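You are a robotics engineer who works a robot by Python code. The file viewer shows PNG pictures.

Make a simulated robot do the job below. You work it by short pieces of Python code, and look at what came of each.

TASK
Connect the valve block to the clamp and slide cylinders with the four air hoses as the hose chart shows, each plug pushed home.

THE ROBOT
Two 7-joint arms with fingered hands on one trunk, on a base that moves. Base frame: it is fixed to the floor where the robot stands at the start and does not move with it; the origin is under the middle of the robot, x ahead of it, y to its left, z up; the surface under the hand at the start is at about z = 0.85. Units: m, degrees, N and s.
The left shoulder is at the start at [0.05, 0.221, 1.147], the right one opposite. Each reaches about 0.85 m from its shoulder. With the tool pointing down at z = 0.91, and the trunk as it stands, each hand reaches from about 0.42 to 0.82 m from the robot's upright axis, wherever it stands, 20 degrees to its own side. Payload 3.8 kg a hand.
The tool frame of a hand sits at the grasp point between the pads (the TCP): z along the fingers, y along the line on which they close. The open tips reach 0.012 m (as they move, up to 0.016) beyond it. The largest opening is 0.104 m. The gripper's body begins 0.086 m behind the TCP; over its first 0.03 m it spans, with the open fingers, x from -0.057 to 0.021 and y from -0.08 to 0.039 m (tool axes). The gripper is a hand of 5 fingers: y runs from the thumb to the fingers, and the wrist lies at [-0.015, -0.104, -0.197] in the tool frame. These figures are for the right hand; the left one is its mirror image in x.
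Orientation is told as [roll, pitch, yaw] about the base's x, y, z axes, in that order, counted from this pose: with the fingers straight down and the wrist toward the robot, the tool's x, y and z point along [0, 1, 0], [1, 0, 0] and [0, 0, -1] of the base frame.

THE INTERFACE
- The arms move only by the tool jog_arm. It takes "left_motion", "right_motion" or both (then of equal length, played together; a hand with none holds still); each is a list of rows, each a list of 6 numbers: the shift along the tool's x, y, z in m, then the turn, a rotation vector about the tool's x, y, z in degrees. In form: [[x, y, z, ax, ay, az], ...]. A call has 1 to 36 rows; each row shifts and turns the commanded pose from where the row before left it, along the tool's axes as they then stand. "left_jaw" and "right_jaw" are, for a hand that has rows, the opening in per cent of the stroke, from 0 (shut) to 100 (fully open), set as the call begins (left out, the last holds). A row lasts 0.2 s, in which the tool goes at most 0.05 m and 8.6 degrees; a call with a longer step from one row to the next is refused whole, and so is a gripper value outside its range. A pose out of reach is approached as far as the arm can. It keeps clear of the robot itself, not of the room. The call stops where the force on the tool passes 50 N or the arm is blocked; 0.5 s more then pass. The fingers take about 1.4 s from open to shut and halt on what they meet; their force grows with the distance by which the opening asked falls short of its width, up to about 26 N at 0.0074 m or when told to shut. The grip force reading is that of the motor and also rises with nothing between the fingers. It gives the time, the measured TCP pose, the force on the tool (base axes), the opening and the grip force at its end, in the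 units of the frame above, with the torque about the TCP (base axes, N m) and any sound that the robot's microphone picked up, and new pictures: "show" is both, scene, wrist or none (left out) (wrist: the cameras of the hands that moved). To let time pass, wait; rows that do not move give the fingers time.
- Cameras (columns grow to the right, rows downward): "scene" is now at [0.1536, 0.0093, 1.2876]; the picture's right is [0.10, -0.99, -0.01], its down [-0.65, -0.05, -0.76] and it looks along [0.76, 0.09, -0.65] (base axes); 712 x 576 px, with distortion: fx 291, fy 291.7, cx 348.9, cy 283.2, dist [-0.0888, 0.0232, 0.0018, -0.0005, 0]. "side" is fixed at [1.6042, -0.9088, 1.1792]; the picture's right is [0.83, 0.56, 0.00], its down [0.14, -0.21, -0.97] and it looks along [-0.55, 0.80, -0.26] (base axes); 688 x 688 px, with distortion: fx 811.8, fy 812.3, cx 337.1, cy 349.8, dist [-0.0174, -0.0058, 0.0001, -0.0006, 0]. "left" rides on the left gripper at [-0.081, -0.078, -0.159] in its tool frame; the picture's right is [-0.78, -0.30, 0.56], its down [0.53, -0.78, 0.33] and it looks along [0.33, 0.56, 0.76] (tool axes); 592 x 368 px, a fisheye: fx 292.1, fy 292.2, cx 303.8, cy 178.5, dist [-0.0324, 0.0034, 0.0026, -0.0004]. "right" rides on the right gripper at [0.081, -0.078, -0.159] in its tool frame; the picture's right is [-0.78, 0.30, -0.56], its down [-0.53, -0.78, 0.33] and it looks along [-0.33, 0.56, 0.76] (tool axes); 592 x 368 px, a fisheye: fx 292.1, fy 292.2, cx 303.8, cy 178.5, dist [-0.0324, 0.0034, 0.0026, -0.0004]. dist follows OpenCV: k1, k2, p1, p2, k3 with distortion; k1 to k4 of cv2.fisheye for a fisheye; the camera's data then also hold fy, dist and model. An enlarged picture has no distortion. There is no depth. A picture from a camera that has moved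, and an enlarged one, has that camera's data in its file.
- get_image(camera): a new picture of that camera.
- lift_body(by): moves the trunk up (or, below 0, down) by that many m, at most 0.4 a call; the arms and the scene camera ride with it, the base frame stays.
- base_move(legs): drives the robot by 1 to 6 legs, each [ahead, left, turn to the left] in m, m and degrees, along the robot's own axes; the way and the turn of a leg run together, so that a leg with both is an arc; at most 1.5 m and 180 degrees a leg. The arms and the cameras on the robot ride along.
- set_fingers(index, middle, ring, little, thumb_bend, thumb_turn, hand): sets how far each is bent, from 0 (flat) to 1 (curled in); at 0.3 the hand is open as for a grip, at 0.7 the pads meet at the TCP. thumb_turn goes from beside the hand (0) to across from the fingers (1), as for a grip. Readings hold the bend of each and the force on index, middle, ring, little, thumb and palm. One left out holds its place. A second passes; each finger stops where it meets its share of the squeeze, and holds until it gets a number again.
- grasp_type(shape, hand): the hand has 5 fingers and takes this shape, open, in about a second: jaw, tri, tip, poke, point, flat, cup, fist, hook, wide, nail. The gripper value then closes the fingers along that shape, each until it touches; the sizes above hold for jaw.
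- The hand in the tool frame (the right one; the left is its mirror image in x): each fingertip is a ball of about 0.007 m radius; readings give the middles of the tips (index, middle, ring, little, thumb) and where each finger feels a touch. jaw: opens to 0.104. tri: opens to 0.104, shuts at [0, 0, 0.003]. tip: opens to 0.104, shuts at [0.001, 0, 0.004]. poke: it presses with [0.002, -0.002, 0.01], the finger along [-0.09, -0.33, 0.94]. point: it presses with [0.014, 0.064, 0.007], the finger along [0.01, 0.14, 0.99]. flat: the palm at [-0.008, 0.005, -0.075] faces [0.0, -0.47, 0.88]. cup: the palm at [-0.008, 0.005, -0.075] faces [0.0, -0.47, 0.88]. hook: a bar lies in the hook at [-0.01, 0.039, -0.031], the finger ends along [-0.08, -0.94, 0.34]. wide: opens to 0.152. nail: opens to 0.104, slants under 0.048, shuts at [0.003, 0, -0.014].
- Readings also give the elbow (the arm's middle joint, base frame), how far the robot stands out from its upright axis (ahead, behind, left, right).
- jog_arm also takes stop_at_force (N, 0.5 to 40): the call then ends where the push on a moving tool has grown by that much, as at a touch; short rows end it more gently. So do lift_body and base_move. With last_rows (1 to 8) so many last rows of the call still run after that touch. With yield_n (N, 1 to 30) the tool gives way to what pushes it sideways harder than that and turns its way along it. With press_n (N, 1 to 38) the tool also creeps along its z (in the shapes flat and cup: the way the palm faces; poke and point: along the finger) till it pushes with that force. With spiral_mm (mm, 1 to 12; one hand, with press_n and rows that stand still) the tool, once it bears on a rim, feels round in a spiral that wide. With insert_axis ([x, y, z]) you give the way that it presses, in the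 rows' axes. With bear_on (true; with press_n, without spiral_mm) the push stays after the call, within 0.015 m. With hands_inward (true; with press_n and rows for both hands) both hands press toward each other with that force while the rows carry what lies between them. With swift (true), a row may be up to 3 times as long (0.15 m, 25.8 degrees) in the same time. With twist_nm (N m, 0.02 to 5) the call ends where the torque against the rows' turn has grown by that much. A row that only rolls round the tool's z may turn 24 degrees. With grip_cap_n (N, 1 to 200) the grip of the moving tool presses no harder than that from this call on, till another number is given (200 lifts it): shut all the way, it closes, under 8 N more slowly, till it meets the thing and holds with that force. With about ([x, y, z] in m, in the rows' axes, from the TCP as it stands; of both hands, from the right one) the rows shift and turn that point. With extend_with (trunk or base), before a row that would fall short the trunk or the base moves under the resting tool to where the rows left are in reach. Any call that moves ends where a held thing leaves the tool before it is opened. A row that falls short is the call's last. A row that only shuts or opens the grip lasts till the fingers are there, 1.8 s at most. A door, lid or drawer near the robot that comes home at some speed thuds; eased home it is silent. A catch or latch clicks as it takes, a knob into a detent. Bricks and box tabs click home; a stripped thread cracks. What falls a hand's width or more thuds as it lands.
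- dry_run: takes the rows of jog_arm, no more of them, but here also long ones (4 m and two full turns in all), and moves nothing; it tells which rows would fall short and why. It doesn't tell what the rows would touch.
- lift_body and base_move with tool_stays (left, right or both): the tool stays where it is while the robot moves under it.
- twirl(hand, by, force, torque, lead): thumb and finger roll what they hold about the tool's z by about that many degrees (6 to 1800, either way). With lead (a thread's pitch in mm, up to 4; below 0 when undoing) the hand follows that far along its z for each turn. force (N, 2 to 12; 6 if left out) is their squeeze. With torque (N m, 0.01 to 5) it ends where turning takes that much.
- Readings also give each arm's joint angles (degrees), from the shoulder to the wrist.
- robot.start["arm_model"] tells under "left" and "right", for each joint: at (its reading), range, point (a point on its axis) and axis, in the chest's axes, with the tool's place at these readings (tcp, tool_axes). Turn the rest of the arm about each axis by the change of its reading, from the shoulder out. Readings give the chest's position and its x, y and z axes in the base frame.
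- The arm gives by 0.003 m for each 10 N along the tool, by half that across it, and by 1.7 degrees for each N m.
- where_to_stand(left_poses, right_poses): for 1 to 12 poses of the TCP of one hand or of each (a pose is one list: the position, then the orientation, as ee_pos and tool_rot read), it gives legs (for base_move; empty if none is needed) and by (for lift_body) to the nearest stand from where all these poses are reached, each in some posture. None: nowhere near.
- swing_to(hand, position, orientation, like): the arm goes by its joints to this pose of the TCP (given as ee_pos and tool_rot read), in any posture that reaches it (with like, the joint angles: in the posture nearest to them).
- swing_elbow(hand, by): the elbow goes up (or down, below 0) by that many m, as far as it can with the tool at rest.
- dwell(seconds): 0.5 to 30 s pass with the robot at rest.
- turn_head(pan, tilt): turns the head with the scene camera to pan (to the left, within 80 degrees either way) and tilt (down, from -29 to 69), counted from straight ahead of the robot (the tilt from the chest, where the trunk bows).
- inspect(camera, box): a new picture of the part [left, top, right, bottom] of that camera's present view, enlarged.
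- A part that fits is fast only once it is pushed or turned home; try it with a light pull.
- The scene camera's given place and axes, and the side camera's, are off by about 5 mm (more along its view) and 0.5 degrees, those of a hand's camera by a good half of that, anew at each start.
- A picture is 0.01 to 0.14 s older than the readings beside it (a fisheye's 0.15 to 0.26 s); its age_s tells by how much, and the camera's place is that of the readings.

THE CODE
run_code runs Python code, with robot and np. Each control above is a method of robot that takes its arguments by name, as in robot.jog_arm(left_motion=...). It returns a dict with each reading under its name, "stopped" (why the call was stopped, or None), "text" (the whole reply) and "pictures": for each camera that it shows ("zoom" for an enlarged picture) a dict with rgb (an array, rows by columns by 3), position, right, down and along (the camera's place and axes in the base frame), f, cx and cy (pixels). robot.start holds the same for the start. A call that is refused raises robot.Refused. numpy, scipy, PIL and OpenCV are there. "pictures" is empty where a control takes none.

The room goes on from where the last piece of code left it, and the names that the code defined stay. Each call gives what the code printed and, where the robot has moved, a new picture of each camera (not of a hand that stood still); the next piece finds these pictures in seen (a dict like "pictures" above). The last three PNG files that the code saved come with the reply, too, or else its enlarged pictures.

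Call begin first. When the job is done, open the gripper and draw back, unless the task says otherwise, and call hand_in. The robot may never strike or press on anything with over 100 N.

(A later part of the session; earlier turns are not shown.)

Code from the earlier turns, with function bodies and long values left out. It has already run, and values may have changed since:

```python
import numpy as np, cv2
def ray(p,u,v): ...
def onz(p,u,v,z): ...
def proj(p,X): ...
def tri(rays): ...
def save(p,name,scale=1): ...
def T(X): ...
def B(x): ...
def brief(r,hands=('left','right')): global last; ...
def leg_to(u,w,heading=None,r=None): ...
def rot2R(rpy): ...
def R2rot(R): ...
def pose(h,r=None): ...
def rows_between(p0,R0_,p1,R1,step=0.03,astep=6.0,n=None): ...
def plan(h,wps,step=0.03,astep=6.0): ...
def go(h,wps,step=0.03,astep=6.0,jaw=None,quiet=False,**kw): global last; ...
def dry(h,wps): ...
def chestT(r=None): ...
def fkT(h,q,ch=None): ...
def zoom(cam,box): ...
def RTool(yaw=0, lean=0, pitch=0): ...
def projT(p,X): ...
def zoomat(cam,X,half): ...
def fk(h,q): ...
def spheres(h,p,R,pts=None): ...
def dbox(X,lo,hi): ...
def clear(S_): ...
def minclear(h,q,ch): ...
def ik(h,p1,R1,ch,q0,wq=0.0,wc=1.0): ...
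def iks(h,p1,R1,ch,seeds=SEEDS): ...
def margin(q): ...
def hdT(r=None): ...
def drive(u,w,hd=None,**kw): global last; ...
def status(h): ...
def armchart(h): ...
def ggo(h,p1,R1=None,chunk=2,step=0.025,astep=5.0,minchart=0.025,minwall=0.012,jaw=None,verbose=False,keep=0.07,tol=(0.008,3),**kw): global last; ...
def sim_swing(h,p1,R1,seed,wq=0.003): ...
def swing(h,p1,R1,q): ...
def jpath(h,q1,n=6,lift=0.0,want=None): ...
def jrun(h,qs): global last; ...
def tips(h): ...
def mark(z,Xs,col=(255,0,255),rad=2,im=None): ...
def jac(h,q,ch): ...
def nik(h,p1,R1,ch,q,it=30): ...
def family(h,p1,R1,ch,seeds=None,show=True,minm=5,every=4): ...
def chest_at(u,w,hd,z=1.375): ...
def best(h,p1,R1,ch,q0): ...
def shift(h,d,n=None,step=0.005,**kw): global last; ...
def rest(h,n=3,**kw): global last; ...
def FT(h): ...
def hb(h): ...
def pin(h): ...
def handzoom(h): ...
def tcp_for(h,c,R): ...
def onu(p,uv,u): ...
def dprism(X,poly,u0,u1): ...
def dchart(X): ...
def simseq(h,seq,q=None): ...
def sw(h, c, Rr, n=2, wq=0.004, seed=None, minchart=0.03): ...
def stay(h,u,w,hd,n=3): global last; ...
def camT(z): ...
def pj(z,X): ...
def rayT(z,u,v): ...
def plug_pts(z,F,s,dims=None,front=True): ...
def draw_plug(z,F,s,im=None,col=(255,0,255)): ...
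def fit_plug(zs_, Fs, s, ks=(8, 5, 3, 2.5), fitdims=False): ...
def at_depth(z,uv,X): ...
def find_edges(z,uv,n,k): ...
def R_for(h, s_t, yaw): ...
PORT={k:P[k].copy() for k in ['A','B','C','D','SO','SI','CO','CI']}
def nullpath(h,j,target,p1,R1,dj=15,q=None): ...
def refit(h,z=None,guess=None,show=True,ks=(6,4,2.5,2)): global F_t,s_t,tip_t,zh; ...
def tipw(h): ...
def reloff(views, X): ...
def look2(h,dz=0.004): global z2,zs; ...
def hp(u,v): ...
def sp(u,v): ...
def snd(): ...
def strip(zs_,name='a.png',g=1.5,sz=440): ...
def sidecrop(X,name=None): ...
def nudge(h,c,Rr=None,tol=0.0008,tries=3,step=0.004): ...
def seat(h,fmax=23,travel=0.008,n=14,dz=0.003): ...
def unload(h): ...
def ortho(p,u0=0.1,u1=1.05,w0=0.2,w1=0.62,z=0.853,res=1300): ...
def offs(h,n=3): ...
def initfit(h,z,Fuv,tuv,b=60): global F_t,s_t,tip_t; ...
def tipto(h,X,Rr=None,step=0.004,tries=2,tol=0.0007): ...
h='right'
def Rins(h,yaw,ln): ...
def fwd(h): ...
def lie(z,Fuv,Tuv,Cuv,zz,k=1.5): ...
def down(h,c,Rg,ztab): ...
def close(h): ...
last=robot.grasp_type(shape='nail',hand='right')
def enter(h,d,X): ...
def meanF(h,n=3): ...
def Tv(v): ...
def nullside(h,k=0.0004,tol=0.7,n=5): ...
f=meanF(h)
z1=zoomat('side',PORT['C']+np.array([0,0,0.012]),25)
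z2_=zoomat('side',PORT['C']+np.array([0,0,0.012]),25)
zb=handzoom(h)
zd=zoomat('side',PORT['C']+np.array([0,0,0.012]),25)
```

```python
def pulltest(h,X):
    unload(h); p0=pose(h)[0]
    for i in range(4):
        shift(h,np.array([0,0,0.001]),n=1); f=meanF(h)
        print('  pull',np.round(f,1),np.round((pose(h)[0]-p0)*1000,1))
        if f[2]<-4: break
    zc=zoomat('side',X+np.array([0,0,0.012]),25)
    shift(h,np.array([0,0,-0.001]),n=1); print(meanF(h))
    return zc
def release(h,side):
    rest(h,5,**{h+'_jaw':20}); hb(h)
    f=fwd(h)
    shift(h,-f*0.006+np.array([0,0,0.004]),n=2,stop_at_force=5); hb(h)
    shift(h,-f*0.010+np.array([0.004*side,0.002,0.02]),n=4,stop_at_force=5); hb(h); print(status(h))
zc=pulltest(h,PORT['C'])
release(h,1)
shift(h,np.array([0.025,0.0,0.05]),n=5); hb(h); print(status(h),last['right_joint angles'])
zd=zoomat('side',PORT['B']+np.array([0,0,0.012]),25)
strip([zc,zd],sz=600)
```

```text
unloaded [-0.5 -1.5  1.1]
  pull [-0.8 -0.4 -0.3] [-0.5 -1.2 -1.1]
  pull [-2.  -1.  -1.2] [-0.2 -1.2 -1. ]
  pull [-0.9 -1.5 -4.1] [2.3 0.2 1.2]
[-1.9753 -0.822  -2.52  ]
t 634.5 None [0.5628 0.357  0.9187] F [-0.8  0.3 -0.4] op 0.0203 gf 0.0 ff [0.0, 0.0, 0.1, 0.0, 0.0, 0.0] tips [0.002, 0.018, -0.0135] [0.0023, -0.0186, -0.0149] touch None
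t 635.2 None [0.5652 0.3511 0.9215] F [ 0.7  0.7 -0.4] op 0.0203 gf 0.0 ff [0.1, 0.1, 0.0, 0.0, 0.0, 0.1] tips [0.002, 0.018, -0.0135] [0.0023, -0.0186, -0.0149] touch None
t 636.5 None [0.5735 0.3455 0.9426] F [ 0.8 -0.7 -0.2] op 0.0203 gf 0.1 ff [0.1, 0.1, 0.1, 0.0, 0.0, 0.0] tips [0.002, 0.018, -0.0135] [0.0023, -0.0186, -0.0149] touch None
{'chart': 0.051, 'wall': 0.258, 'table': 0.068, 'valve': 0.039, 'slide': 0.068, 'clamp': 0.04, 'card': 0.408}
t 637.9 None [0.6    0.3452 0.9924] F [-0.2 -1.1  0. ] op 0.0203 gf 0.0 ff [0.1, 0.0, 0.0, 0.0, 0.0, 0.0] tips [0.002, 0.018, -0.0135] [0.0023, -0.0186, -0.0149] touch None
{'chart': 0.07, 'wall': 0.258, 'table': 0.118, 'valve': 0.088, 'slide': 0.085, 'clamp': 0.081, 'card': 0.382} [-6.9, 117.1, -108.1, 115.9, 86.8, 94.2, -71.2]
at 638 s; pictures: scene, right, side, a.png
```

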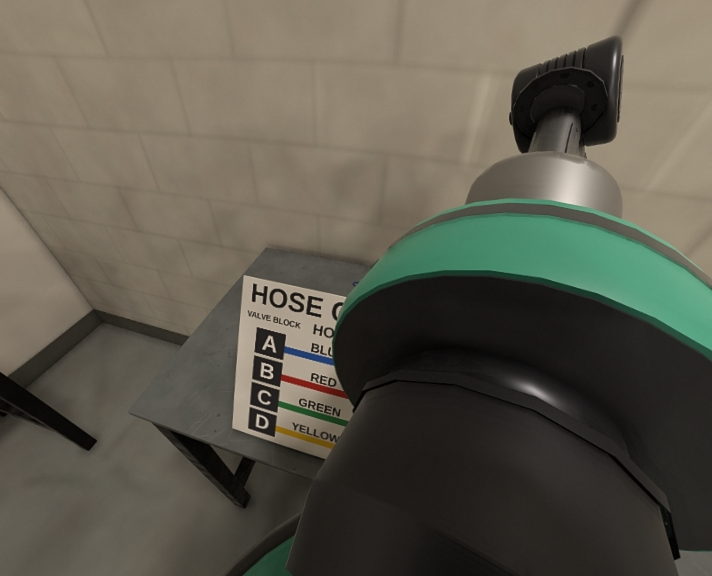

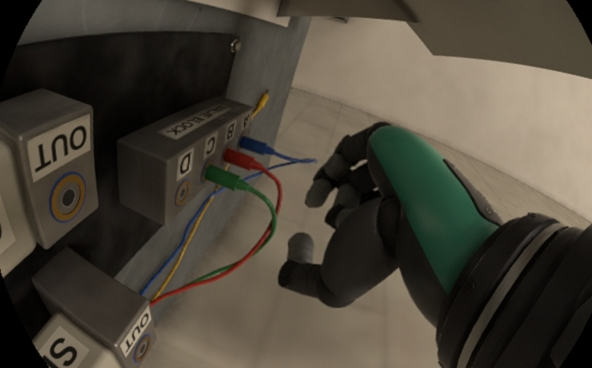

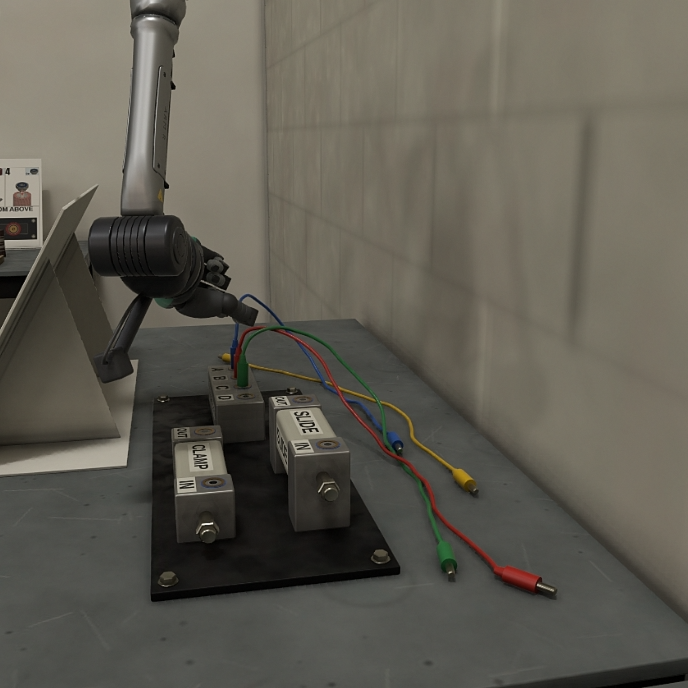

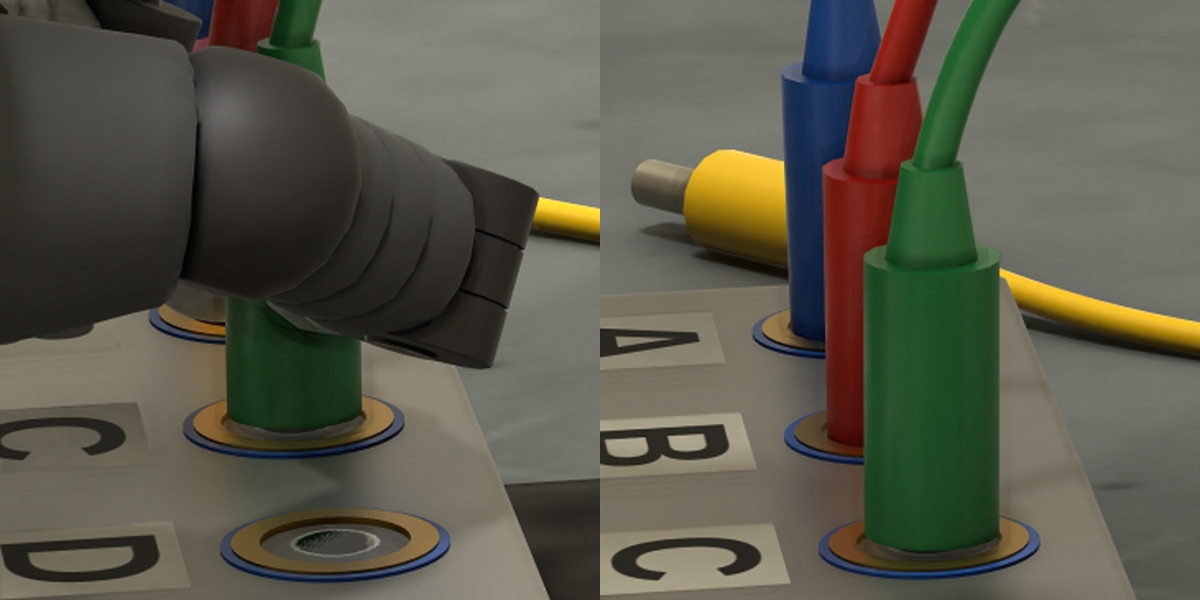

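```python
p,Rn=pose(h)
Ri=Rins(h,119,64) if False else Rn
f=fwd(h)
tgt=np.array([0.5623,0.358,0.920])
ggo(h,tgt-f*0.016+np.array([0.004,0,0.024]),Ri,step=0.015,keep=0.03)
shift(h,tgt-f*0.004+np.array([0,0,0.003])-pose(h)[0],n=5,stop_at_force=4); hb(h)
shift(h,tgt-pose(h)[0],n=2,stop_at_force=4); hb(h)
rest(h,7,right_jaw=0,grip_cap_n=12); hb(h)
nullside(h,n=3)
rest(h,5,right_jaw=0,grip_cap_n=26); hb(h)
seat(h,fmax=18,travel=0.008); hb(h)
zc=zoomat('side',PORT['C']+np.array([0,0,0.012]),25)
unload(h)
release(h,1)
shift(h,np.array([0.025,0.0,0.05]),n=5); hb(h); print(status(h),last['right_joint angles'])
zd=zoomat('side',PORT['B']+np.array([0,0,0.012]),25)
strip([zc,zd],sz=600)
```

```text
t 639.6 stopped None
  right T [0.5735 0.3423 0.943 ] rot [-64.0, 0.0, 165.4] F [0.8, -0.1, 0.3] op 0.0203 gf 0.1 q [-4.3, 109.9, -104.3, 112.8, 90.2, 89.0, -75.2] elbT [0.6379 0.2646 1.3503]
  base T [ 0.5192 -0.2278] 120.9 chest [ 0.5402 -0.2323  1.2815] trunk [-0.352, 0.104]
  err 0.0020 m 0.2 deg swings 0 worst {'chart': 0.05, 'wall': 0.259, 'table': 0.068, 'valve': 0.041, 'slide': 0.069, 'clamp': 0.043, 'card': 0.396}
t 640.9 None [0.5663 0.3559 0.9229] F [ 0.8 -0.1 -0.1] op 0.0203 gf 0.0 ff [0.0, 0.1, 0.1, 0.0, 0.0, 0.0] tips [0.002, 0.018, -0.0135] [0.0023, -0.0186, -0.0149] touch None
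t 641.6 None [0.5603 0.3569 0.9207] F [0.8 0.6 0.4] op 0.0203 gf 0.0 ff [0.1, 0.1, 0.0, 0.0, 0.0, 0.0] tips [0.002, 0.018, -0.0135] [0.0023, -0.0186, -0.0149] touch None
t 644.0 None [0.56   0.3569 0.9209] F [ 1.2 -1.1  1.1] op 0.006 gf 11.8 ff [11.4, 0.0, 0.0, 0.0, 11.9, 0.1] tips [0.004, 0.0079, -0.013] [0.0023, -0.0126, -0.0156] touch [[0.0041, 0.0037, -0.013], None, None, None, [0.0024, -0.008, -0.0142]]
  F [ 1.02 -1.04  0.55] [0.56   0.3569 0.9209]
  F [-0.91 -0.92  0.5 ] [0.5606 0.3568 0.9209]
  F [-0.52  0.    1.04] [0.5607 0.3568 0.9208]
t 647.9 None [0.5608 0.3569 0.921 ] F [0.1 0.4 0.6] op 0.0043 gf 26.6 ff [24.3, 0.0, 0.0, 0.0, 24.3, 0.0] tips [0.0036, 0.0084, -0.013] [0.0026, -0.0133, -0.0157] touch [[0.0039, 0.0041, -0.0118], None, None, None, [0.0041, -0.0076, -0.0126]]
   [-0.1 -0.1 -0.8] F [0.5 0.1 9.2] tips x 0.0044 0.0023 op 0.0043
   [ 0.8  0.5 -2.8] F [ 0.   0.8 12. ] tips x 0.0044 0.0023 op 0.0043
   [ 0.2 -0.5 -2.5] F [ 3.4  0.3 17.3] tips x 0.0044 0.0003 op 0.0044
   [ 0.8  0.5 -4.4] F [ 1.9  0.9 23.8] tips x 0.0044 -0.0002 op 0.0047
t 652.3 None [0.5616 0.3574 0.9166] F [ 1.9  0.9 23.8] op 0.0047 gf 25.8 ff [28.1, 0.0, 0.0, 0.0, 29.8, 0.0] tips [0.0044, 0.0093, -0.0128] [-0.0002, -0.0119, -0.0161] touch [[0.004, 0.0044, -0.0108], None, None, None, [0.0024, -0.0072, -0.0132]]
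   unloaded [-0.7  1.2  1.1]
t 658.6 None [0.562  0.3561 0.9189] F [-0.2 -1.3  0.4] op 0.0211 gf 0.0 ff [0.1, 0.0, 0.1, 0.0, 0.0, 0.0] tips [0.0031, 0.0184, -0.0139] [0.0026, -0.0179, -0.015] touch None
t 659.5 None [0.5659 0.352  0.9237] F [-0.4 -0.3 -0.1] op 0.0211 gf 0.0 ff [0.1, 0.0, 0.1, 0.0, 0.0, 0.0] tips [0.0031, 0.0184, -0.0139] [0.0026, -0.0179, -0.015] touch None
t 660.8 None [0.5749 0.3456 0.9429] F [-0.4 -0.4  0.4] op 0.0211 gf 0.0 ff [0.0, 0.0, 0.0, 0.0, 0.0, 0.1] tips [0.0031, 0.0184, -0.0139] [0.0026, -0.0179, -0.015] touch None
{'chart': 0.052, 'wall': 0.258, 'table': 0.068, 'valve': 0.04, 'slide': 0.067, 'clamp': 0.041, 'card': 0.407}
t 662.2 None [0.5997 0.3447 0.9938] F [ 0.1  0.2 -0.7] op 0.0211 gf 0.0 ff [0.0, 0.0, 0.0, 0.0, 0.0, 0.0] tips [0.0031, 0.0184, -0.0139] [0.004, -0.0179, -0.0151] touch None
{'chart': 0.069, 'wall': 0.259, 'table': 0.119, 'valve': 0.089, 'slide': 0.087, 'clamp': 0.083, 'card': 0.382} [-6.9, 117.2, -108.1, 116.0, 86.8, 94.3, -71.2]
at 662 s; pictures: scene, side, a.png
```

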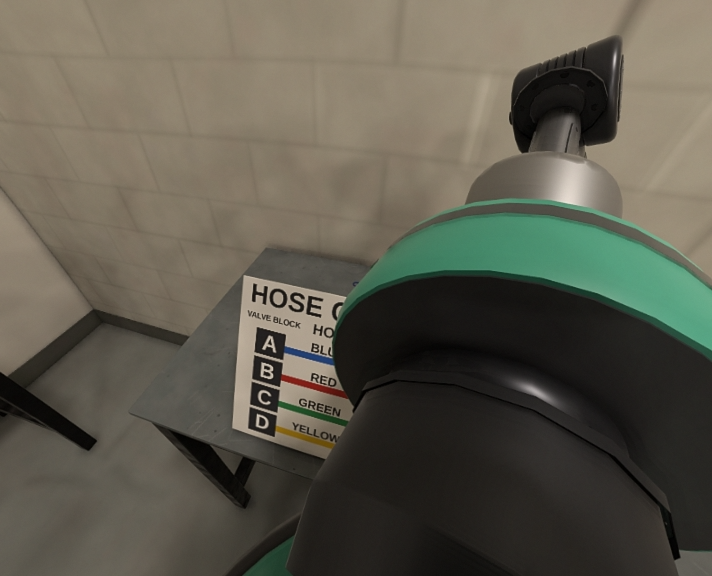

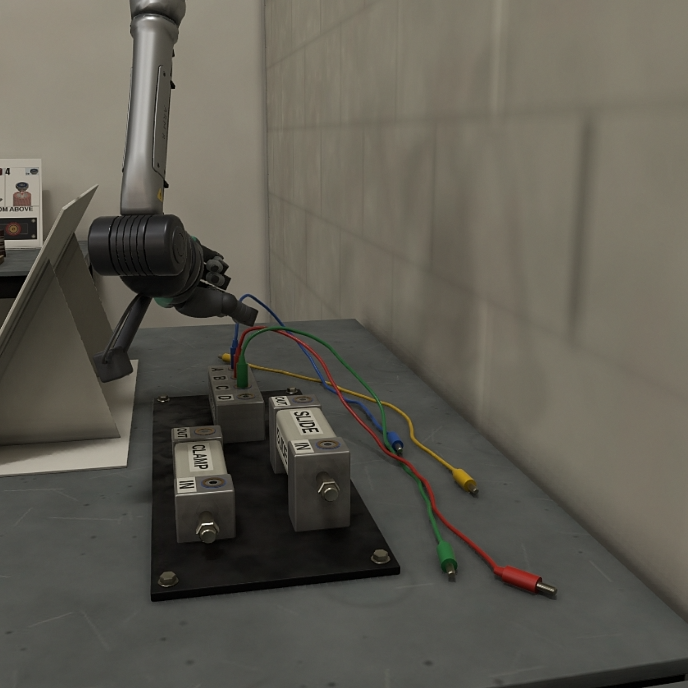

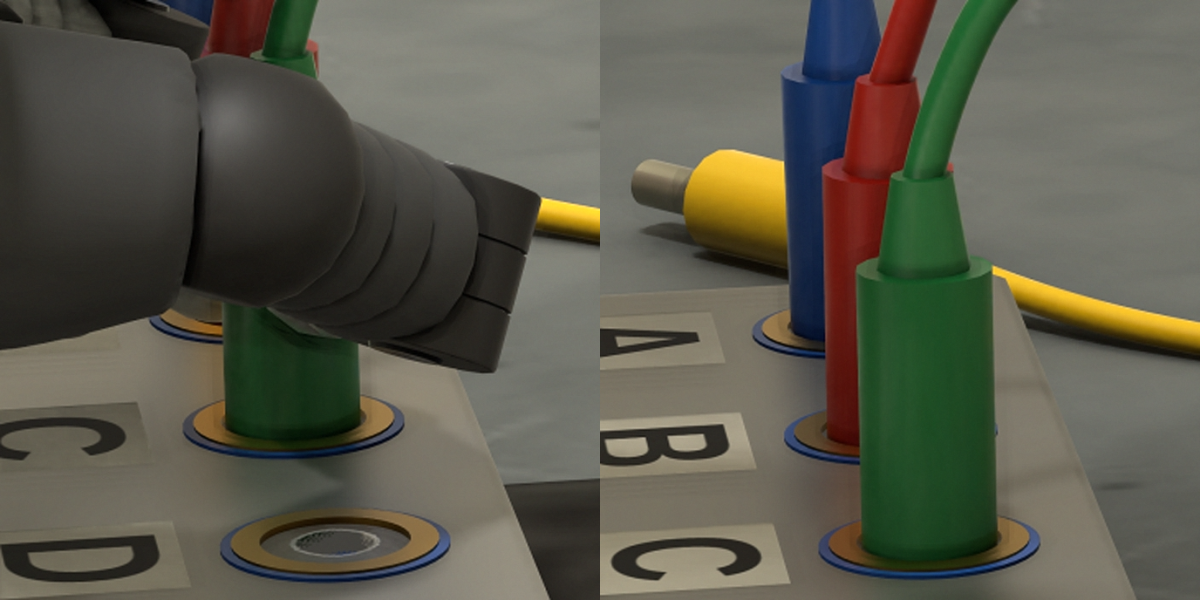

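```python
for c,R in [((0.61,0.345,1.02),RTool(118,42)),((0.595,0.38,1.05),RTool(100,20)),((0.56,0.43,1.05),RTool(75,5))]:
    sw(h,np.array(c),R,2)
drive(0.335,-0.234,86); print(status(h), hdT()); hb(h); print(pin(h))
Rg=RTool(38,-26)
seq=[((0.25,0.39,1.0),RTool(60,-10)),((0.265,0.365,0.94),Rg)]
q=np.array(last['right_joint angles']); ch=chestT()
for c,R in seq:
    res=ik(h,tcp_for(h,np.array(c),R),R,ch,q,0.004); q=res[0]
    print(c,np.round(q),np.round(res[1:],4),minclear(h,q,ch))
for c,R in seq: sw(h,np.array(c),R,2)
ggo(h,tcp_for(h,np.array([0.272,0.362,0.885]),Rg),Rg,step=0.015); hb(h); print(pin(h))
z=handzoom(h); save(z['rgb'],'zh.png',1.5)
```

```text
t 663.3 None [-15.3, 124.3, -102.4, 117.3, 85.0, 89.2, -58.2] dq 2 0.074 0.251
  t 664.3 None [-27.6, 129.0, -95.4, 116.0, 84.3, 88.4, -44.9] dq 3 0.088 0.242
t 664.3 stopped None
  right T [0.6057 0.3556 1.0087] rot [-42.2, 0.0, 164.7] F [0.0, 0.1, 0.4] op 0.0211 gf 0.1 q [-27.6, 129.0, -95.4, 116.0, 84.3, 88.4, -44.9] elbT [0.5541 0.2492 1.4218]
  base T [ 0.5192 -0.2278] 120.9 chest [ 0.5402 -0.2323  1.283 ] trunk [-0.352, 0.104]
  t 665.4 None [-31.6, 135.9, -92.5, 115.8, 85.1, 83.9, -24.7] dq 4 0.079 0.215
  t 666.4 None [-32.2, 141.0, -90.7, 112.9, 81.9, 78.3, -3.4] dq 4 0.086 0.184
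t 666.4 stopped None
  right T [0.5937 0.3882 1.037 ] rot [-20.0, -0.1, 146.9] F [0.0, -0.8, 0.5] op 0.0211 gf 0.0 q [-32.2, 141.0, -90.7, 112.9, 81.9, 78.3, -3.4] elbT [0.5067 0.2215 1.4571]
  base T [ 0.5192 -0.2278] 120.9 chest [ 0.5391 -0.2314  1.2822] trunk [-0.352, 0.104]
  t 667.5 None [-19.6, 141.3, -88.9, 108.7, 74.6, 64.2, 18.2] dq 3 0.102 0.147
  t 668.6 None [-4.2, 139.9, -86.5, 104.5, 60.9, 48.1, 42.6] dq 2 0.132 0.116
t 668.6 stopped None
  right T [0.5604 0.4339 1.0358] rot [-5.1, 0.0, 121.8] F [-0.9, 0.1, -0.1] op 0.0211 gf 0.0 q [-4.2, 139.9, -86.5, 104.5, 60.9, 48.1, 42.6] elbT [0.5998 0.2022 1.4844]
  base T [ 0.5192 -0.2278] 120.9 chest [ 0.5386 -0.2314  1.282 ] trunk [-0.352, 0.104]
t 671.4 stopped None
  left T [-0.1782 -0.4355  1.1982] rot [0.1, 0.0, 132.4] F [-0.1, -0.1, -0.3] op 0.0379 gf 0.0 q [53.8, 40.4, -20.6, 112.8, 45.5, -107.9, 31.5] elbT [ 0.0905 -0.6202  1.1621]
  right T [0.2415 0.4212 1.0352] rot [-5.0, 0.0, 133.3] F [-0.3, 0.3, -0.4] op 0.0211 gf 0.1 q [-4.4, 140.0, -86.5, 104.5, 60.9, 48.1, 42.7] elbT [0.3239 0.2024 1.4853]
  base T [ 0.3345 -0.2337] 132.7 chest [ 0.3565 -0.2346  1.2808] trunk [-0.352, 0.104]
{'chart': 0.132, 'wall': 0.131, 'table': 0.208, 'valve': 0.25, 'slide': 0.411, 'clamp': 0.439, 'card': 0.814} 86.1
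t 671.4 None [0.2415 0.4212 1.0352] F [-0.4  0.  -0.4] op 0.0211 gf 0.1 ff [0.0, 0.0, 0.0, 0.0, 0.0, 0.0] tips [0.0031, 0.0184, -0.0139] [0.004, -0.0179, -0.0151] touch None
[0.2413 0.417  1.0494]
(0.25, 0.39, 1.0) [ -2. 134. -90. 110.  74.  42.  55.] [0.003  0.0717] {'chart': 0.104, 'wall': 0.142, 'table': 0.158, 'valve': 0.209, 'slide': 0.36, 'clamp': 0.382, 'card': 0.789}
(0.265, 0.365, 0.94) [  4. 122. -99. 110.  91.  48.  57.] [0.0002 0.0049] {'chart': 0.085, 'wall': 0.167, 'table': 0.087, 'valve': 0.139, 'slide': 0.282, 'clamp': 0.296, 'card': 0.747}
  t 672.3 None [2.3, 137.1, -89.3, 107.1, 62.4, 41.9, 51.5] dq 1 0.115 0.136
  t 673.2 None [2.9, 134.6, -91.4, 110.0, 70.8, 39.4, 55.8] dq 2 0.103 0.143
t 673.2 stopped None
  right T [0.2519 0.3895 0.9863] rot [9.9, 0.1, 106.4] F [-0.3, 0.9, 0.1] op 0.0211 gf 0.0 q [2.9, 134.6, -91.4, 110.0, 70.8, 39.4, 55.8] elbT [0.3531 0.2176 1.4651]
  base T [ 0.3344 -0.2337] 132.7 chest [ 0.3565 -0.2353  1.2809] trunk [-0.352, 0.104]
  t 674.3 None [1.1, 128.4, -94.5, 110.3, 82.9, 44.5, 55.1] dq 2 0.09 0.155
  t 675.2 None [3.0, 122.0, -98.6, 110.2, 91.7, 48.4, 56.5] dq 1 0.086 0.167
t 675.2 stopped None
  right T [0.2628 0.3636 0.9262] rot [25.8, 0.1, 84.5] F [-0.9, 0.4, 0.6] op 0.0211 gf 0.0 q [3.0, 122.0, -98.6, 110.2, 91.7, 48.4, 56.5] elbT [0.3563 0.2523 1.4109]
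  base T [ 0.3344 -0.2336] 132.7 chest [ 0.3567 -0.2351  1.2814] trunk [-0.352, 0.104]
t 676.9 stopped None
  right T [0.2674 0.3588 0.8705] rot [26.0, 0.2, 84.7] F [-0.5, -0.4, 0.0] op 0.0211 gf 0.0 q [4.5, 111.5, -100.6, 103.8, 95.8, 49.7, 51.4] elbT [0.3608 0.2658 1.3606]
  base T [ 0.3344 -0.2337] 132.7 chest [ 0.3567 -0.2354  1.2814] trunk [-0.352, 0.104]
  err 0.0020 m 0.2 deg swings 0 worst {'chart': 0.085, 'wall': 0.171, 'table': 0.032, 'valve': 0.097, 'slide': 0.252, 'clamp': 0.263, 'card': 0.742}
t 676.9 None [0.2674 0.3588 0.8705] F [-0.1 -0.6  0. ] op 0.0211 gf 0.0 ff [0.1, 0.0, 0.1, 0.0, 0.1, 0.1] tips [0.0031, 0.0184, -0.0139] [0.004, -0.0179, -0.0151] touch None
[0.2702 0.3611 0.8848]
at 677 s; pictures: scene, right, left, side, zh.png
```

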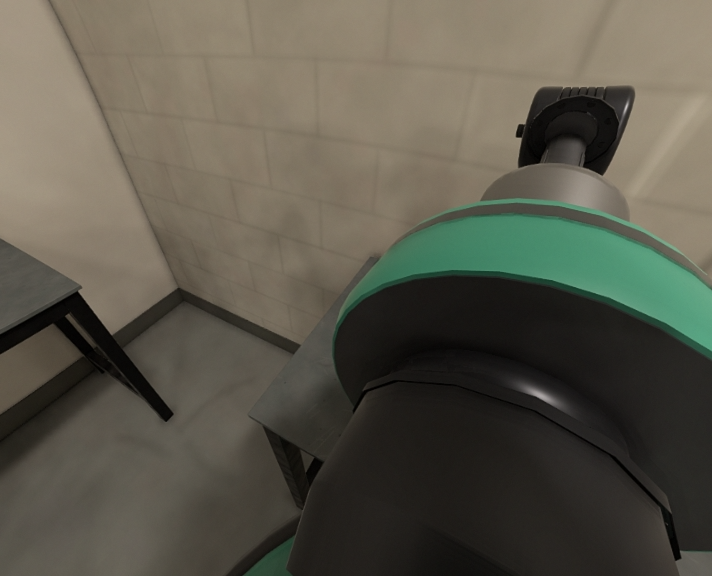

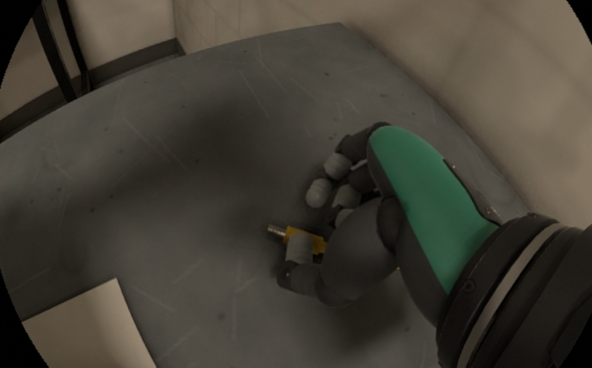

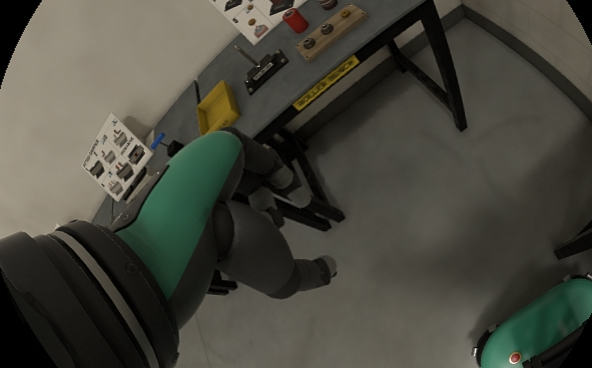

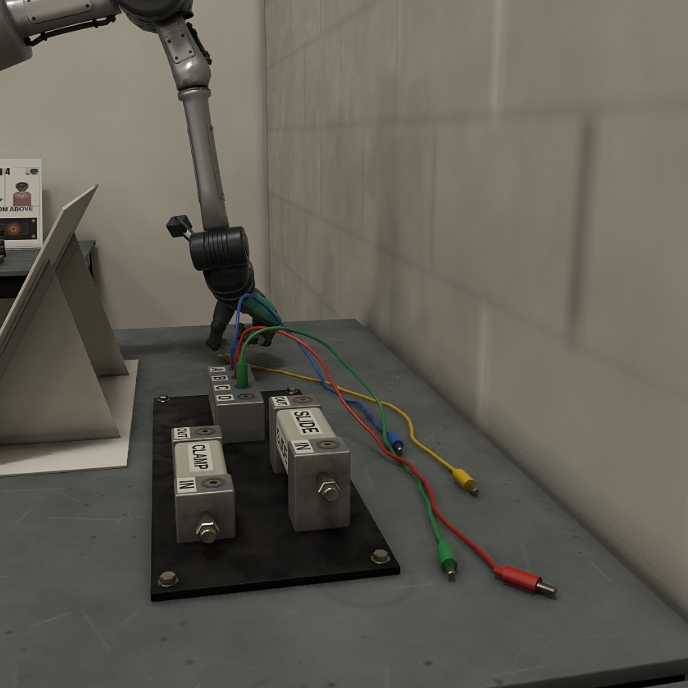

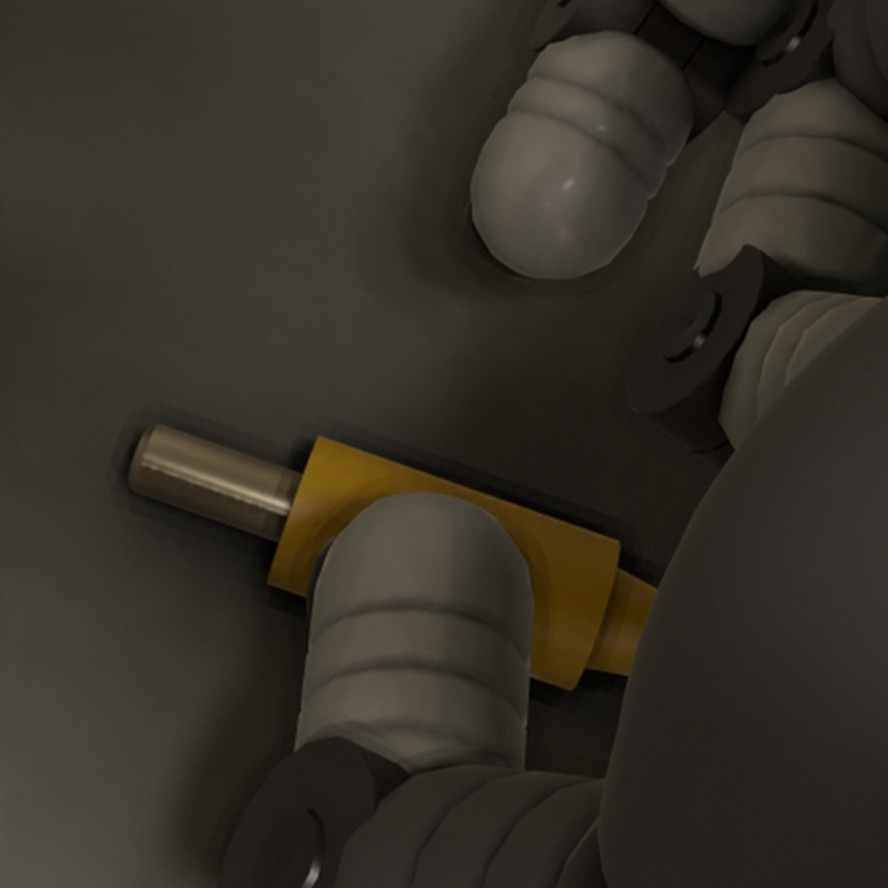

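```python
F,ax,yaw=lie(z,(294,510),(136,458),(596,614),0.8555)
Rg=RTool(yaw,-26)
down(h,F-ax*0.0175,Rg,0.849); print(last['right_joint angles'])
za=handzoom(h)
strip([za])
```

```text
F [0.2606 0.3552 0.8555] ax [-0.7725 -0.635   0.    ] yaw 39.4 stem 0.014 L 0.0407
above [0.2742 0.3672 0.8699]
t 683.0 stopped in row 8 (right hand): the force on the tool changed by as much as was asked; the commanded pose now lies on the row's line, as far along as the tool got [0.2723 0.3638 0.8447] F [ 0.4 -0.   1.2] op 0.0211 gf 0.1 ff [0.1, 0.0, 0.1, 0.0, 0.8, 0.0] tips [0.0031, 0.0184, -0.0139] [0.004, -0.0179, -0.0151] touch [None, None, None, None, [-0.002, -0.02, -0.0085]]
[0.2751 0.366  0.8591] [ 0.4241 -0.0118  1.2   ]
[4.5, 106.0, -101.2, 97.8, 95.4, 50.5, 51.6]
at 683 s; pictures: scene, right, side, a.png
```

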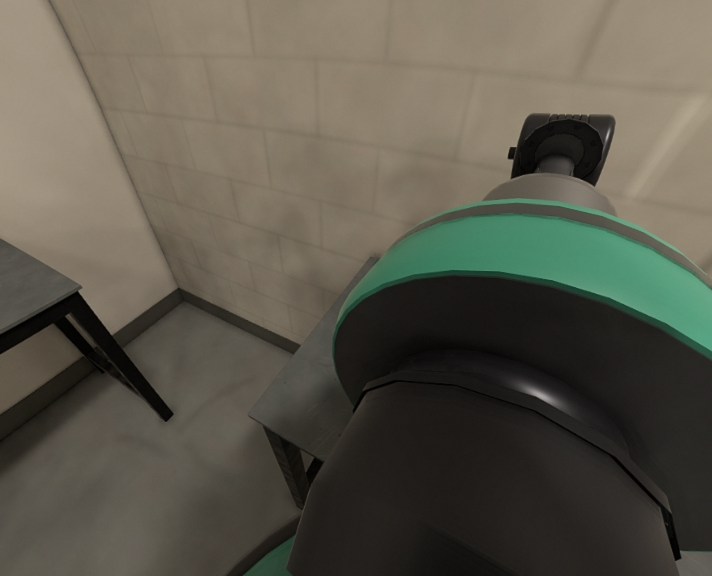

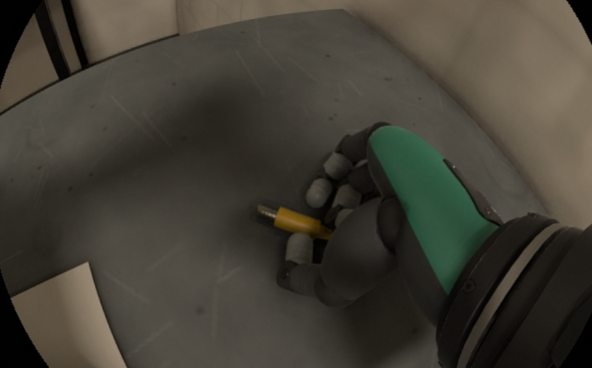

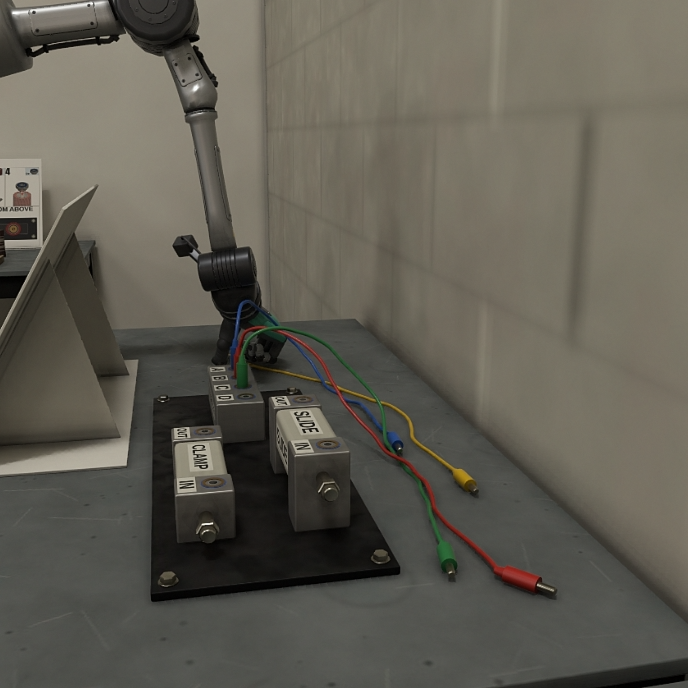

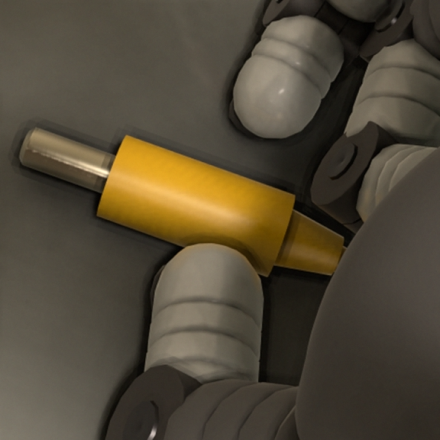

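```python
shift(h,ax*0.0025+np.array([0,0,0.0005]),n=1)
close(h)
za=handzoom(h)
shift(h,np.array([0,0,0.024]),n=6); hb(h)
ggo(h,tcp_for(h,np.array([0.26,0.44,0.92]),RTool(30,-24)),RTool(30,-24),step=0.015); hb(h)
seq=[((0.32,0.49,0.99),RTool(20,-20)),((0.41,0.50,1.03),RTool(25,-15)),((0.49,0.48,1.05),RTool(50,-8))]
q=np.array(last['right_joint angles']); ch=chestT()
for c,R in seq:
    res=ik(h,tcp_for(h,np.array(c),R),R,ch,q,0.004); q=res[0]
    print(c,np.round(q),np.round(res[1:],4),minclear(h,q,ch))
for c,R in seq: sw(h,np.array(c),R,2)
hb(h)
zb=handzoom(h)
strip([za,zb])
```

```text
t 686.5 None [0.2679 0.3622 0.8431] F [1.5 0.3 3.7] op 0.0079 gf 9.8 ff [9.7, 0.1, 0.1, 0.0, 9.6, 0.1] tips [0.0044, 0.0096, -0.0137] [0.0034, -0.0138, -0.0158] touch [[0.0028, 0.0062, -0.0144], None, None, None, [0.0034, -0.0083, -0.0146]]
[0.2707 0.3644 0.8575]
t 688.0 None [0.2671 0.3624 0.867 ] F [-0.1  0.1 -0.3] op 0.008 gf 4.5 ff [3.8, 0.1, 0.0, 0.1, 3.6, 0.0] tips [0.0026, 0.0101, -0.0139] [0.0034, -0.0138, -0.0158] touch [[0.0027, 0.005, -0.0134], None, None, None, [0.0022, -0.007, -0.0136]]
t 690.5 stopped None
  right T [0.2585 0.437  0.905 ] rot [24.2, 0.1, 76.8] F [-1.3, -0.6, 0.3] op 0.0078 gf 4.5 q [4.1, 115.5, -96.3, 96.6, 93.9, 41.7, 65.1] elbT [0.3607 0.265  1.3812]
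  base T [ 0.3344 -0.2337] 132.7 chest [ 0.3566 -0.2355  1.2814] trunk [-0.352, 0.104]
  err 0.0020 m 0.3 deg swings 0 worst {'chart': 0.107, 'wall': 0.101, 'table': 0.041, 'valve': 0.106, 'slide': 0.259, 'clamp': 0.274, 'card': 0.747}
t 690.5 None [0.2585 0.437  0.905 ] F [-0.5 -1.3  0.3] op 0.0078 gf 4.5 ff [3.3, 0.0, 0.1, 0.0, 3.2, 0.0] tips [0.0045, 0.0101, -0.014] [0.0036, -0.0135, -0.0152] touch [[0.0036, 0.0049, -0.0134], None, None, None, [0.0032, -0.0075, -0.0124]]
(0.32, 0.49, 0.99) [ -5. 124. -98.  96.  94.  44.  79.] [0.0006 0.0052] {'chart': 0.175, 'wall': 0.061, 'table': 0.142, 'valve': 0.181, 'slide': 0.296, 'clamp': 0.329, 'card': 0.723}
(0.41, 0.5, 1.03) [  -9.  122. -112.   88.   89.   59.   81.] [0.0002 0.0041] {'chart': 0.172, 'wall': 0.048, 'table': 0.185, 'valve': 0.174, 'slide': 0.264, 'clamp': 0.314, 'card': 0.644}
(0.49, 0.48, 1.05) [ -25.  107. -123.   74.   97.   90.   65.] [0.0008 0.0178] {'chart': 0.142, 'wall': 0.057, 'table': 0.208, 'valve': 0.183, 'slide': 0.213, 'clamp': 0.268, 'card': 0.564}
  t 691.6 None [2.7, 120.6, -98.6, 97.1, 93.1, 41.6, 71.3] dq 0 0.154 0.08
  t 692.5 None [-3.3, 124.6, -99.1, 96.1, 93.2, 43.4, 78.6] dq 2 0.174 0.061
t 692.5 stopped None
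  right T [0.3186 0.4887 0.9759] rot [20.0, -0.1, 66.9] F [0.6, 0.2, 0.5] op 0.0082 gf 4.7 q [-3.3, 124.6, -99.1, 96.1, 93.2, 43.4, 78.6] elbT [0.3405 0.2462 1.4214]
  base T [ 0.3344 -0.2337] 132.7 chest [ 0.3559 -0.2338  1.2806] trunk [-0.352, 0.104]
  t 694.1 None [-9.1, 123.9, -104.2, 93.3, 92.2, 52.6, 80.1] dq 2 0.174 0.055
  t 695.0 None [-8.7, 122.4, -111.8, 88.6, 89.2, 59.3, 81.3] dq 3 0.172 0.049
t 695.0 stopped None
  right T [0.4092 0.4989 1.0173] rot [15.2, -0.1, 71.6] F [0.3, 0.1, 0.0] op 0.0082 gf 4.7 q [-8.7, 122.4, -111.8, 88.6, 89.2, 59.3, 81.3] elbT [0.3372 0.2515 1.4149]
  base T [ 0.3345 -0.2337] 132.7 chest [ 0.3563 -0.2341  1.2815] trunk [-0.352, 0.104]
  t 696.3 None [-6.3, 118.2, -121.1, 82.0, 85.7, 70.3, 73.4] dq 0 0.165 0.051
  t 697.5 None [-21.9, 107.3, -124.7, 73.7, 95.6, 88.9, 64.9] dq 3 0.144 0.056
t 697.5 stopped None
  right T [0.4912 0.4817 1.0352] rot [8.2, 0.1, 96.5] F [-0.3, -0.2, 0.6] op 0.0082 gf 4.3 q [-21.9, 107.3, -124.7, 73.7, 95.6, 88.9, 64.9] elbT [0.3422 0.2756 1.3464]
  base T [ 0.3344 -0.2337] 132.7 chest [ 0.3565 -0.2342  1.2826] trunk [-0.352, 0.104]
t 697.5 None [0.4912 0.4817 1.0352] F [-0.1 -0.4  0.6] op 0.0082 gf 4.3 ff [3.2, 0.0, 0.0, 0.0, 3.2, 0.1] tips [0.0038, 0.0098, -0.0144] [0.0034, -0.0137, -0.016] touch [[0.0029, 0.0053, -0.0132], None, None, None, [0.0036, -0.0067, -0.014]]
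at 698 s; pictures: scene, right, side, a.png
```

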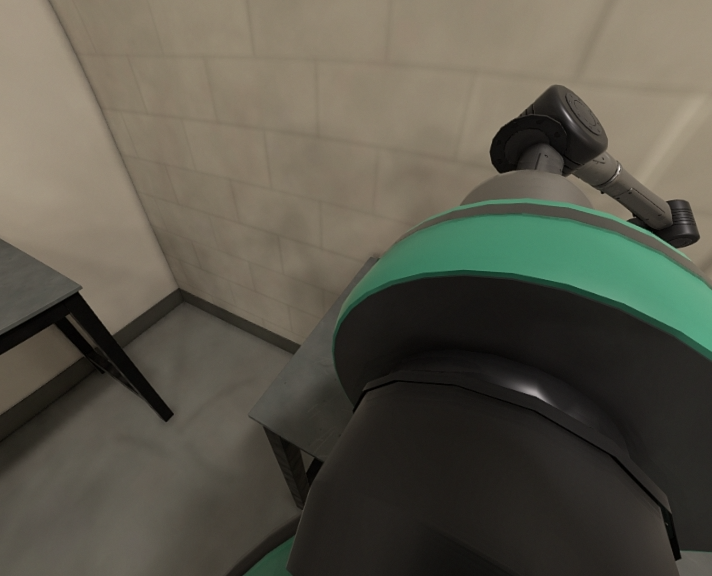

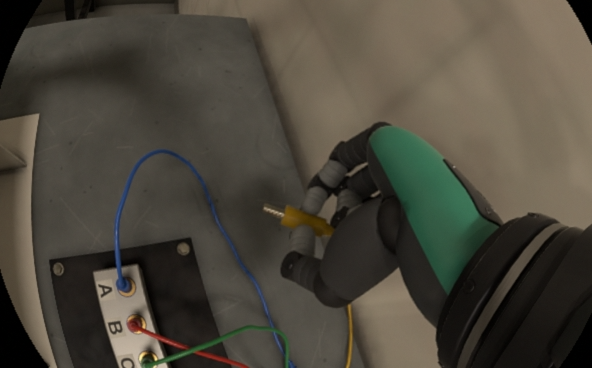

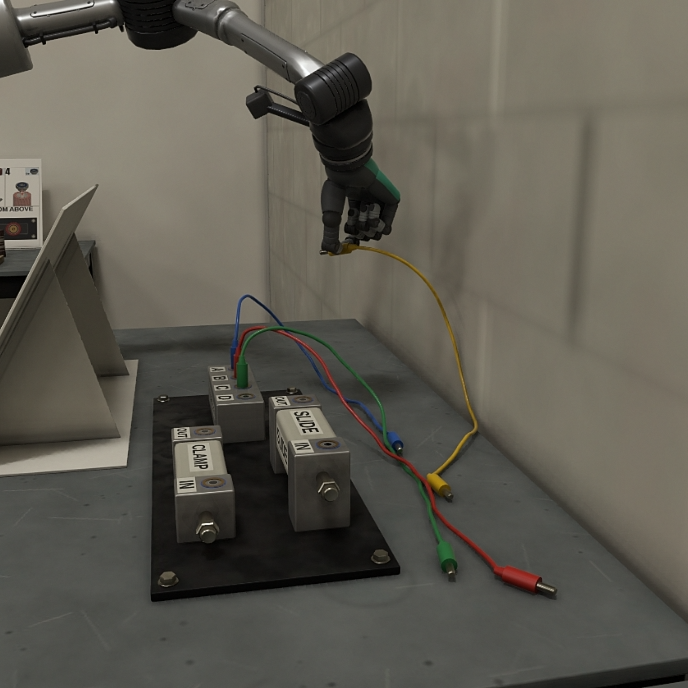

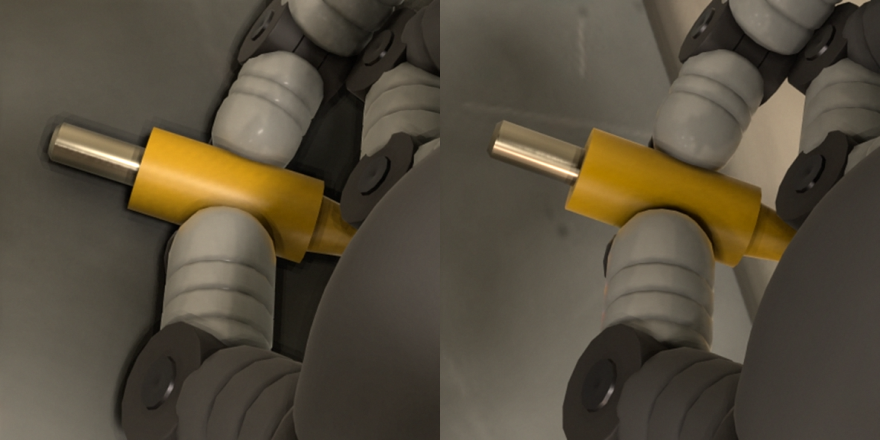

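```python
stay(h,0.555,-0.227,74,3); hb(h); print(status(h),last['right_joint angles'],hdT())
for c,R in [((0.59,0.44,1.04),RTool(80,5)),((0.62,0.39,1.02),RTool(105,30)),((0.617,0.355,0.985),RTool(119,58))]:
    sw(h,np.array(c),R,2)
hb(h)
zb=handzoom(h); s_t=np.array([0.9323,0.0,0.3618]); F_t=np.array([0.0188,0.004,-0.006]); refit(h,zb)
zs=zoomat('side',pin(h),60)
strip([zb,zs])
```

```text
None [ 0.4125 -0.2339] 81.8 [0.4925 0.4797 1.0499] [-26.8, 124.0, -101.7, 86.7, 85.8, 73.5, 65.2] 0.168 0.168
   None [ 0.4774 -0.2247] 78.1 [0.4903 0.4808 1.0516] [-30.4, 135.2, -85.2, 94.3, 84.0, 61.8, 68.2] 0.176 0.176
   None [ 0.5537 -0.2327] 74.1 [0.4876 0.4808 1.0496] [-35.0, 143.7, -68.2, 95.7, 84.2, 51.2, 74.8] 0.182 0.182
t 704.6 None [0.4883 0.4815 1.0348] F [ 0.2  1.2 -0.3] op 0.0069 gf 4.5 ff [3.7, 0.0, 0.1, 0.1, 3.6, 0.0] tips [0.0041, 0.0095, -0.0131] [0.0034, -0.0137, -0.016] touch [[0.0034, 0.0052, -0.0128], None, None, None, [0.0032, -0.0075, -0.013]]
{'chart': 0.182, 'wall': 0.056, 'table': 0.208, 'valve': 0.183, 'slide': 0.215, 'clamp': 0.27, 'card': 0.567} [-35.0, 143.7, -68.2, 95.7, 84.2, 51.2, 74.8] 74.1
  t 706.3 None [2.6, 134.6, -77.9, 97.9, 48.5, 37.4, 68.1] dq 1 0.165 0.08
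  t 707.4 None [15.1, 135.2, -88.0, 99.0, 36.1, 40.9, 55.0] dq 1 0.14 0.106
t 707.4 stopped None
  right T [0.5921 0.4451 1.0257] rot [-5.3, -0.1, 126.6] F [0.0, 0.4, -0.3] op 0.0068 gf 4.6 q [15.1, 135.2, -88.0, 99.0, 36.1, 40.9, 55.0] elbT [0.701  0.1963 1.4633]
  base T [ 0.5537 -0.2327] 120.7 chest [ 0.5749 -0.2336  1.2809] trunk [-0.352, 0.104]
  t 708.7 None [14.3, 138.2, -93.5, 107.3, 50.4, 42.6, 21.2] dq 2 0.101 0.144
  t 709.9 None [-2.1, 136.3, -95.9, 112.8, 72.4, 58.5, -15.7] dq 3 0.097 0.186
t 709.9 stopped None
  right T [0.6173 0.3988 1.0071] rot [-30.1, -0.2, 151.8] F [0.1, -0.3, -1.2] op 0.0068 gf 4.4 q [-2.1, 136.3, -95.9, 112.8, 72.4, 58.5, -15.7] elbT [0.6502 0.209  1.4696]
  base T [ 0.5536 -0.2326] 120.7 chest [ 0.5748 -0.2354  1.2818] trunk [-0.352, 0.104]
  t 712.1 None [-8.7, 129.4, -97.5, 115.7, 84.8, 72.8, -42.1] dq 3 0.107 0.219
  t 713.2 None [-5.7, 120.2, -102.0, 114.0, 86.2, 83.0, -62.6] dq 2 0.096 0.234
t 713.2 stopped None
  right T [0.6104 0.3673 0.9809] rot [-57.9, 0.0, 165.9] F [-0.1, 0.8, -1.3] op 0.0068 gf 4.2 q [-5.7, 120.2, -102.0, 114.0, 86.2, 83.0, -62.6] elbT [0.6611 0.2492 1.4047]
  base T [ 0.5537 -0.2327] 120.7 chest [ 0.5755 -0.2339  1.2826] trunk [-0.352, 0.104]
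t 713.2 None [0.6104 0.3673 0.9809] F [-0.6  0.5 -1.3] op 0.0068 gf 4.2 ff [3.9, 0.1, 0.0, 0.0, 3.8, 0.1] tips [0.0034, 0.0085, -0.0135] [0.0034, -0.0137, -0.016] touch [[0.0029, 0.0034, -0.0131], None, None, None, [0.0029, -0.0082, -0.0139]]
s_t [ 0.8885 -0.      0.459 ] b 62.7 lat -0.0 F_t [ 0.0182  0.0036 -0.006 ] s [ 0.0408 -0.0727 -0.9965] tilt 4.8 res 0.91
at 713 s; pictures: scene, right, left, side, a.png
```

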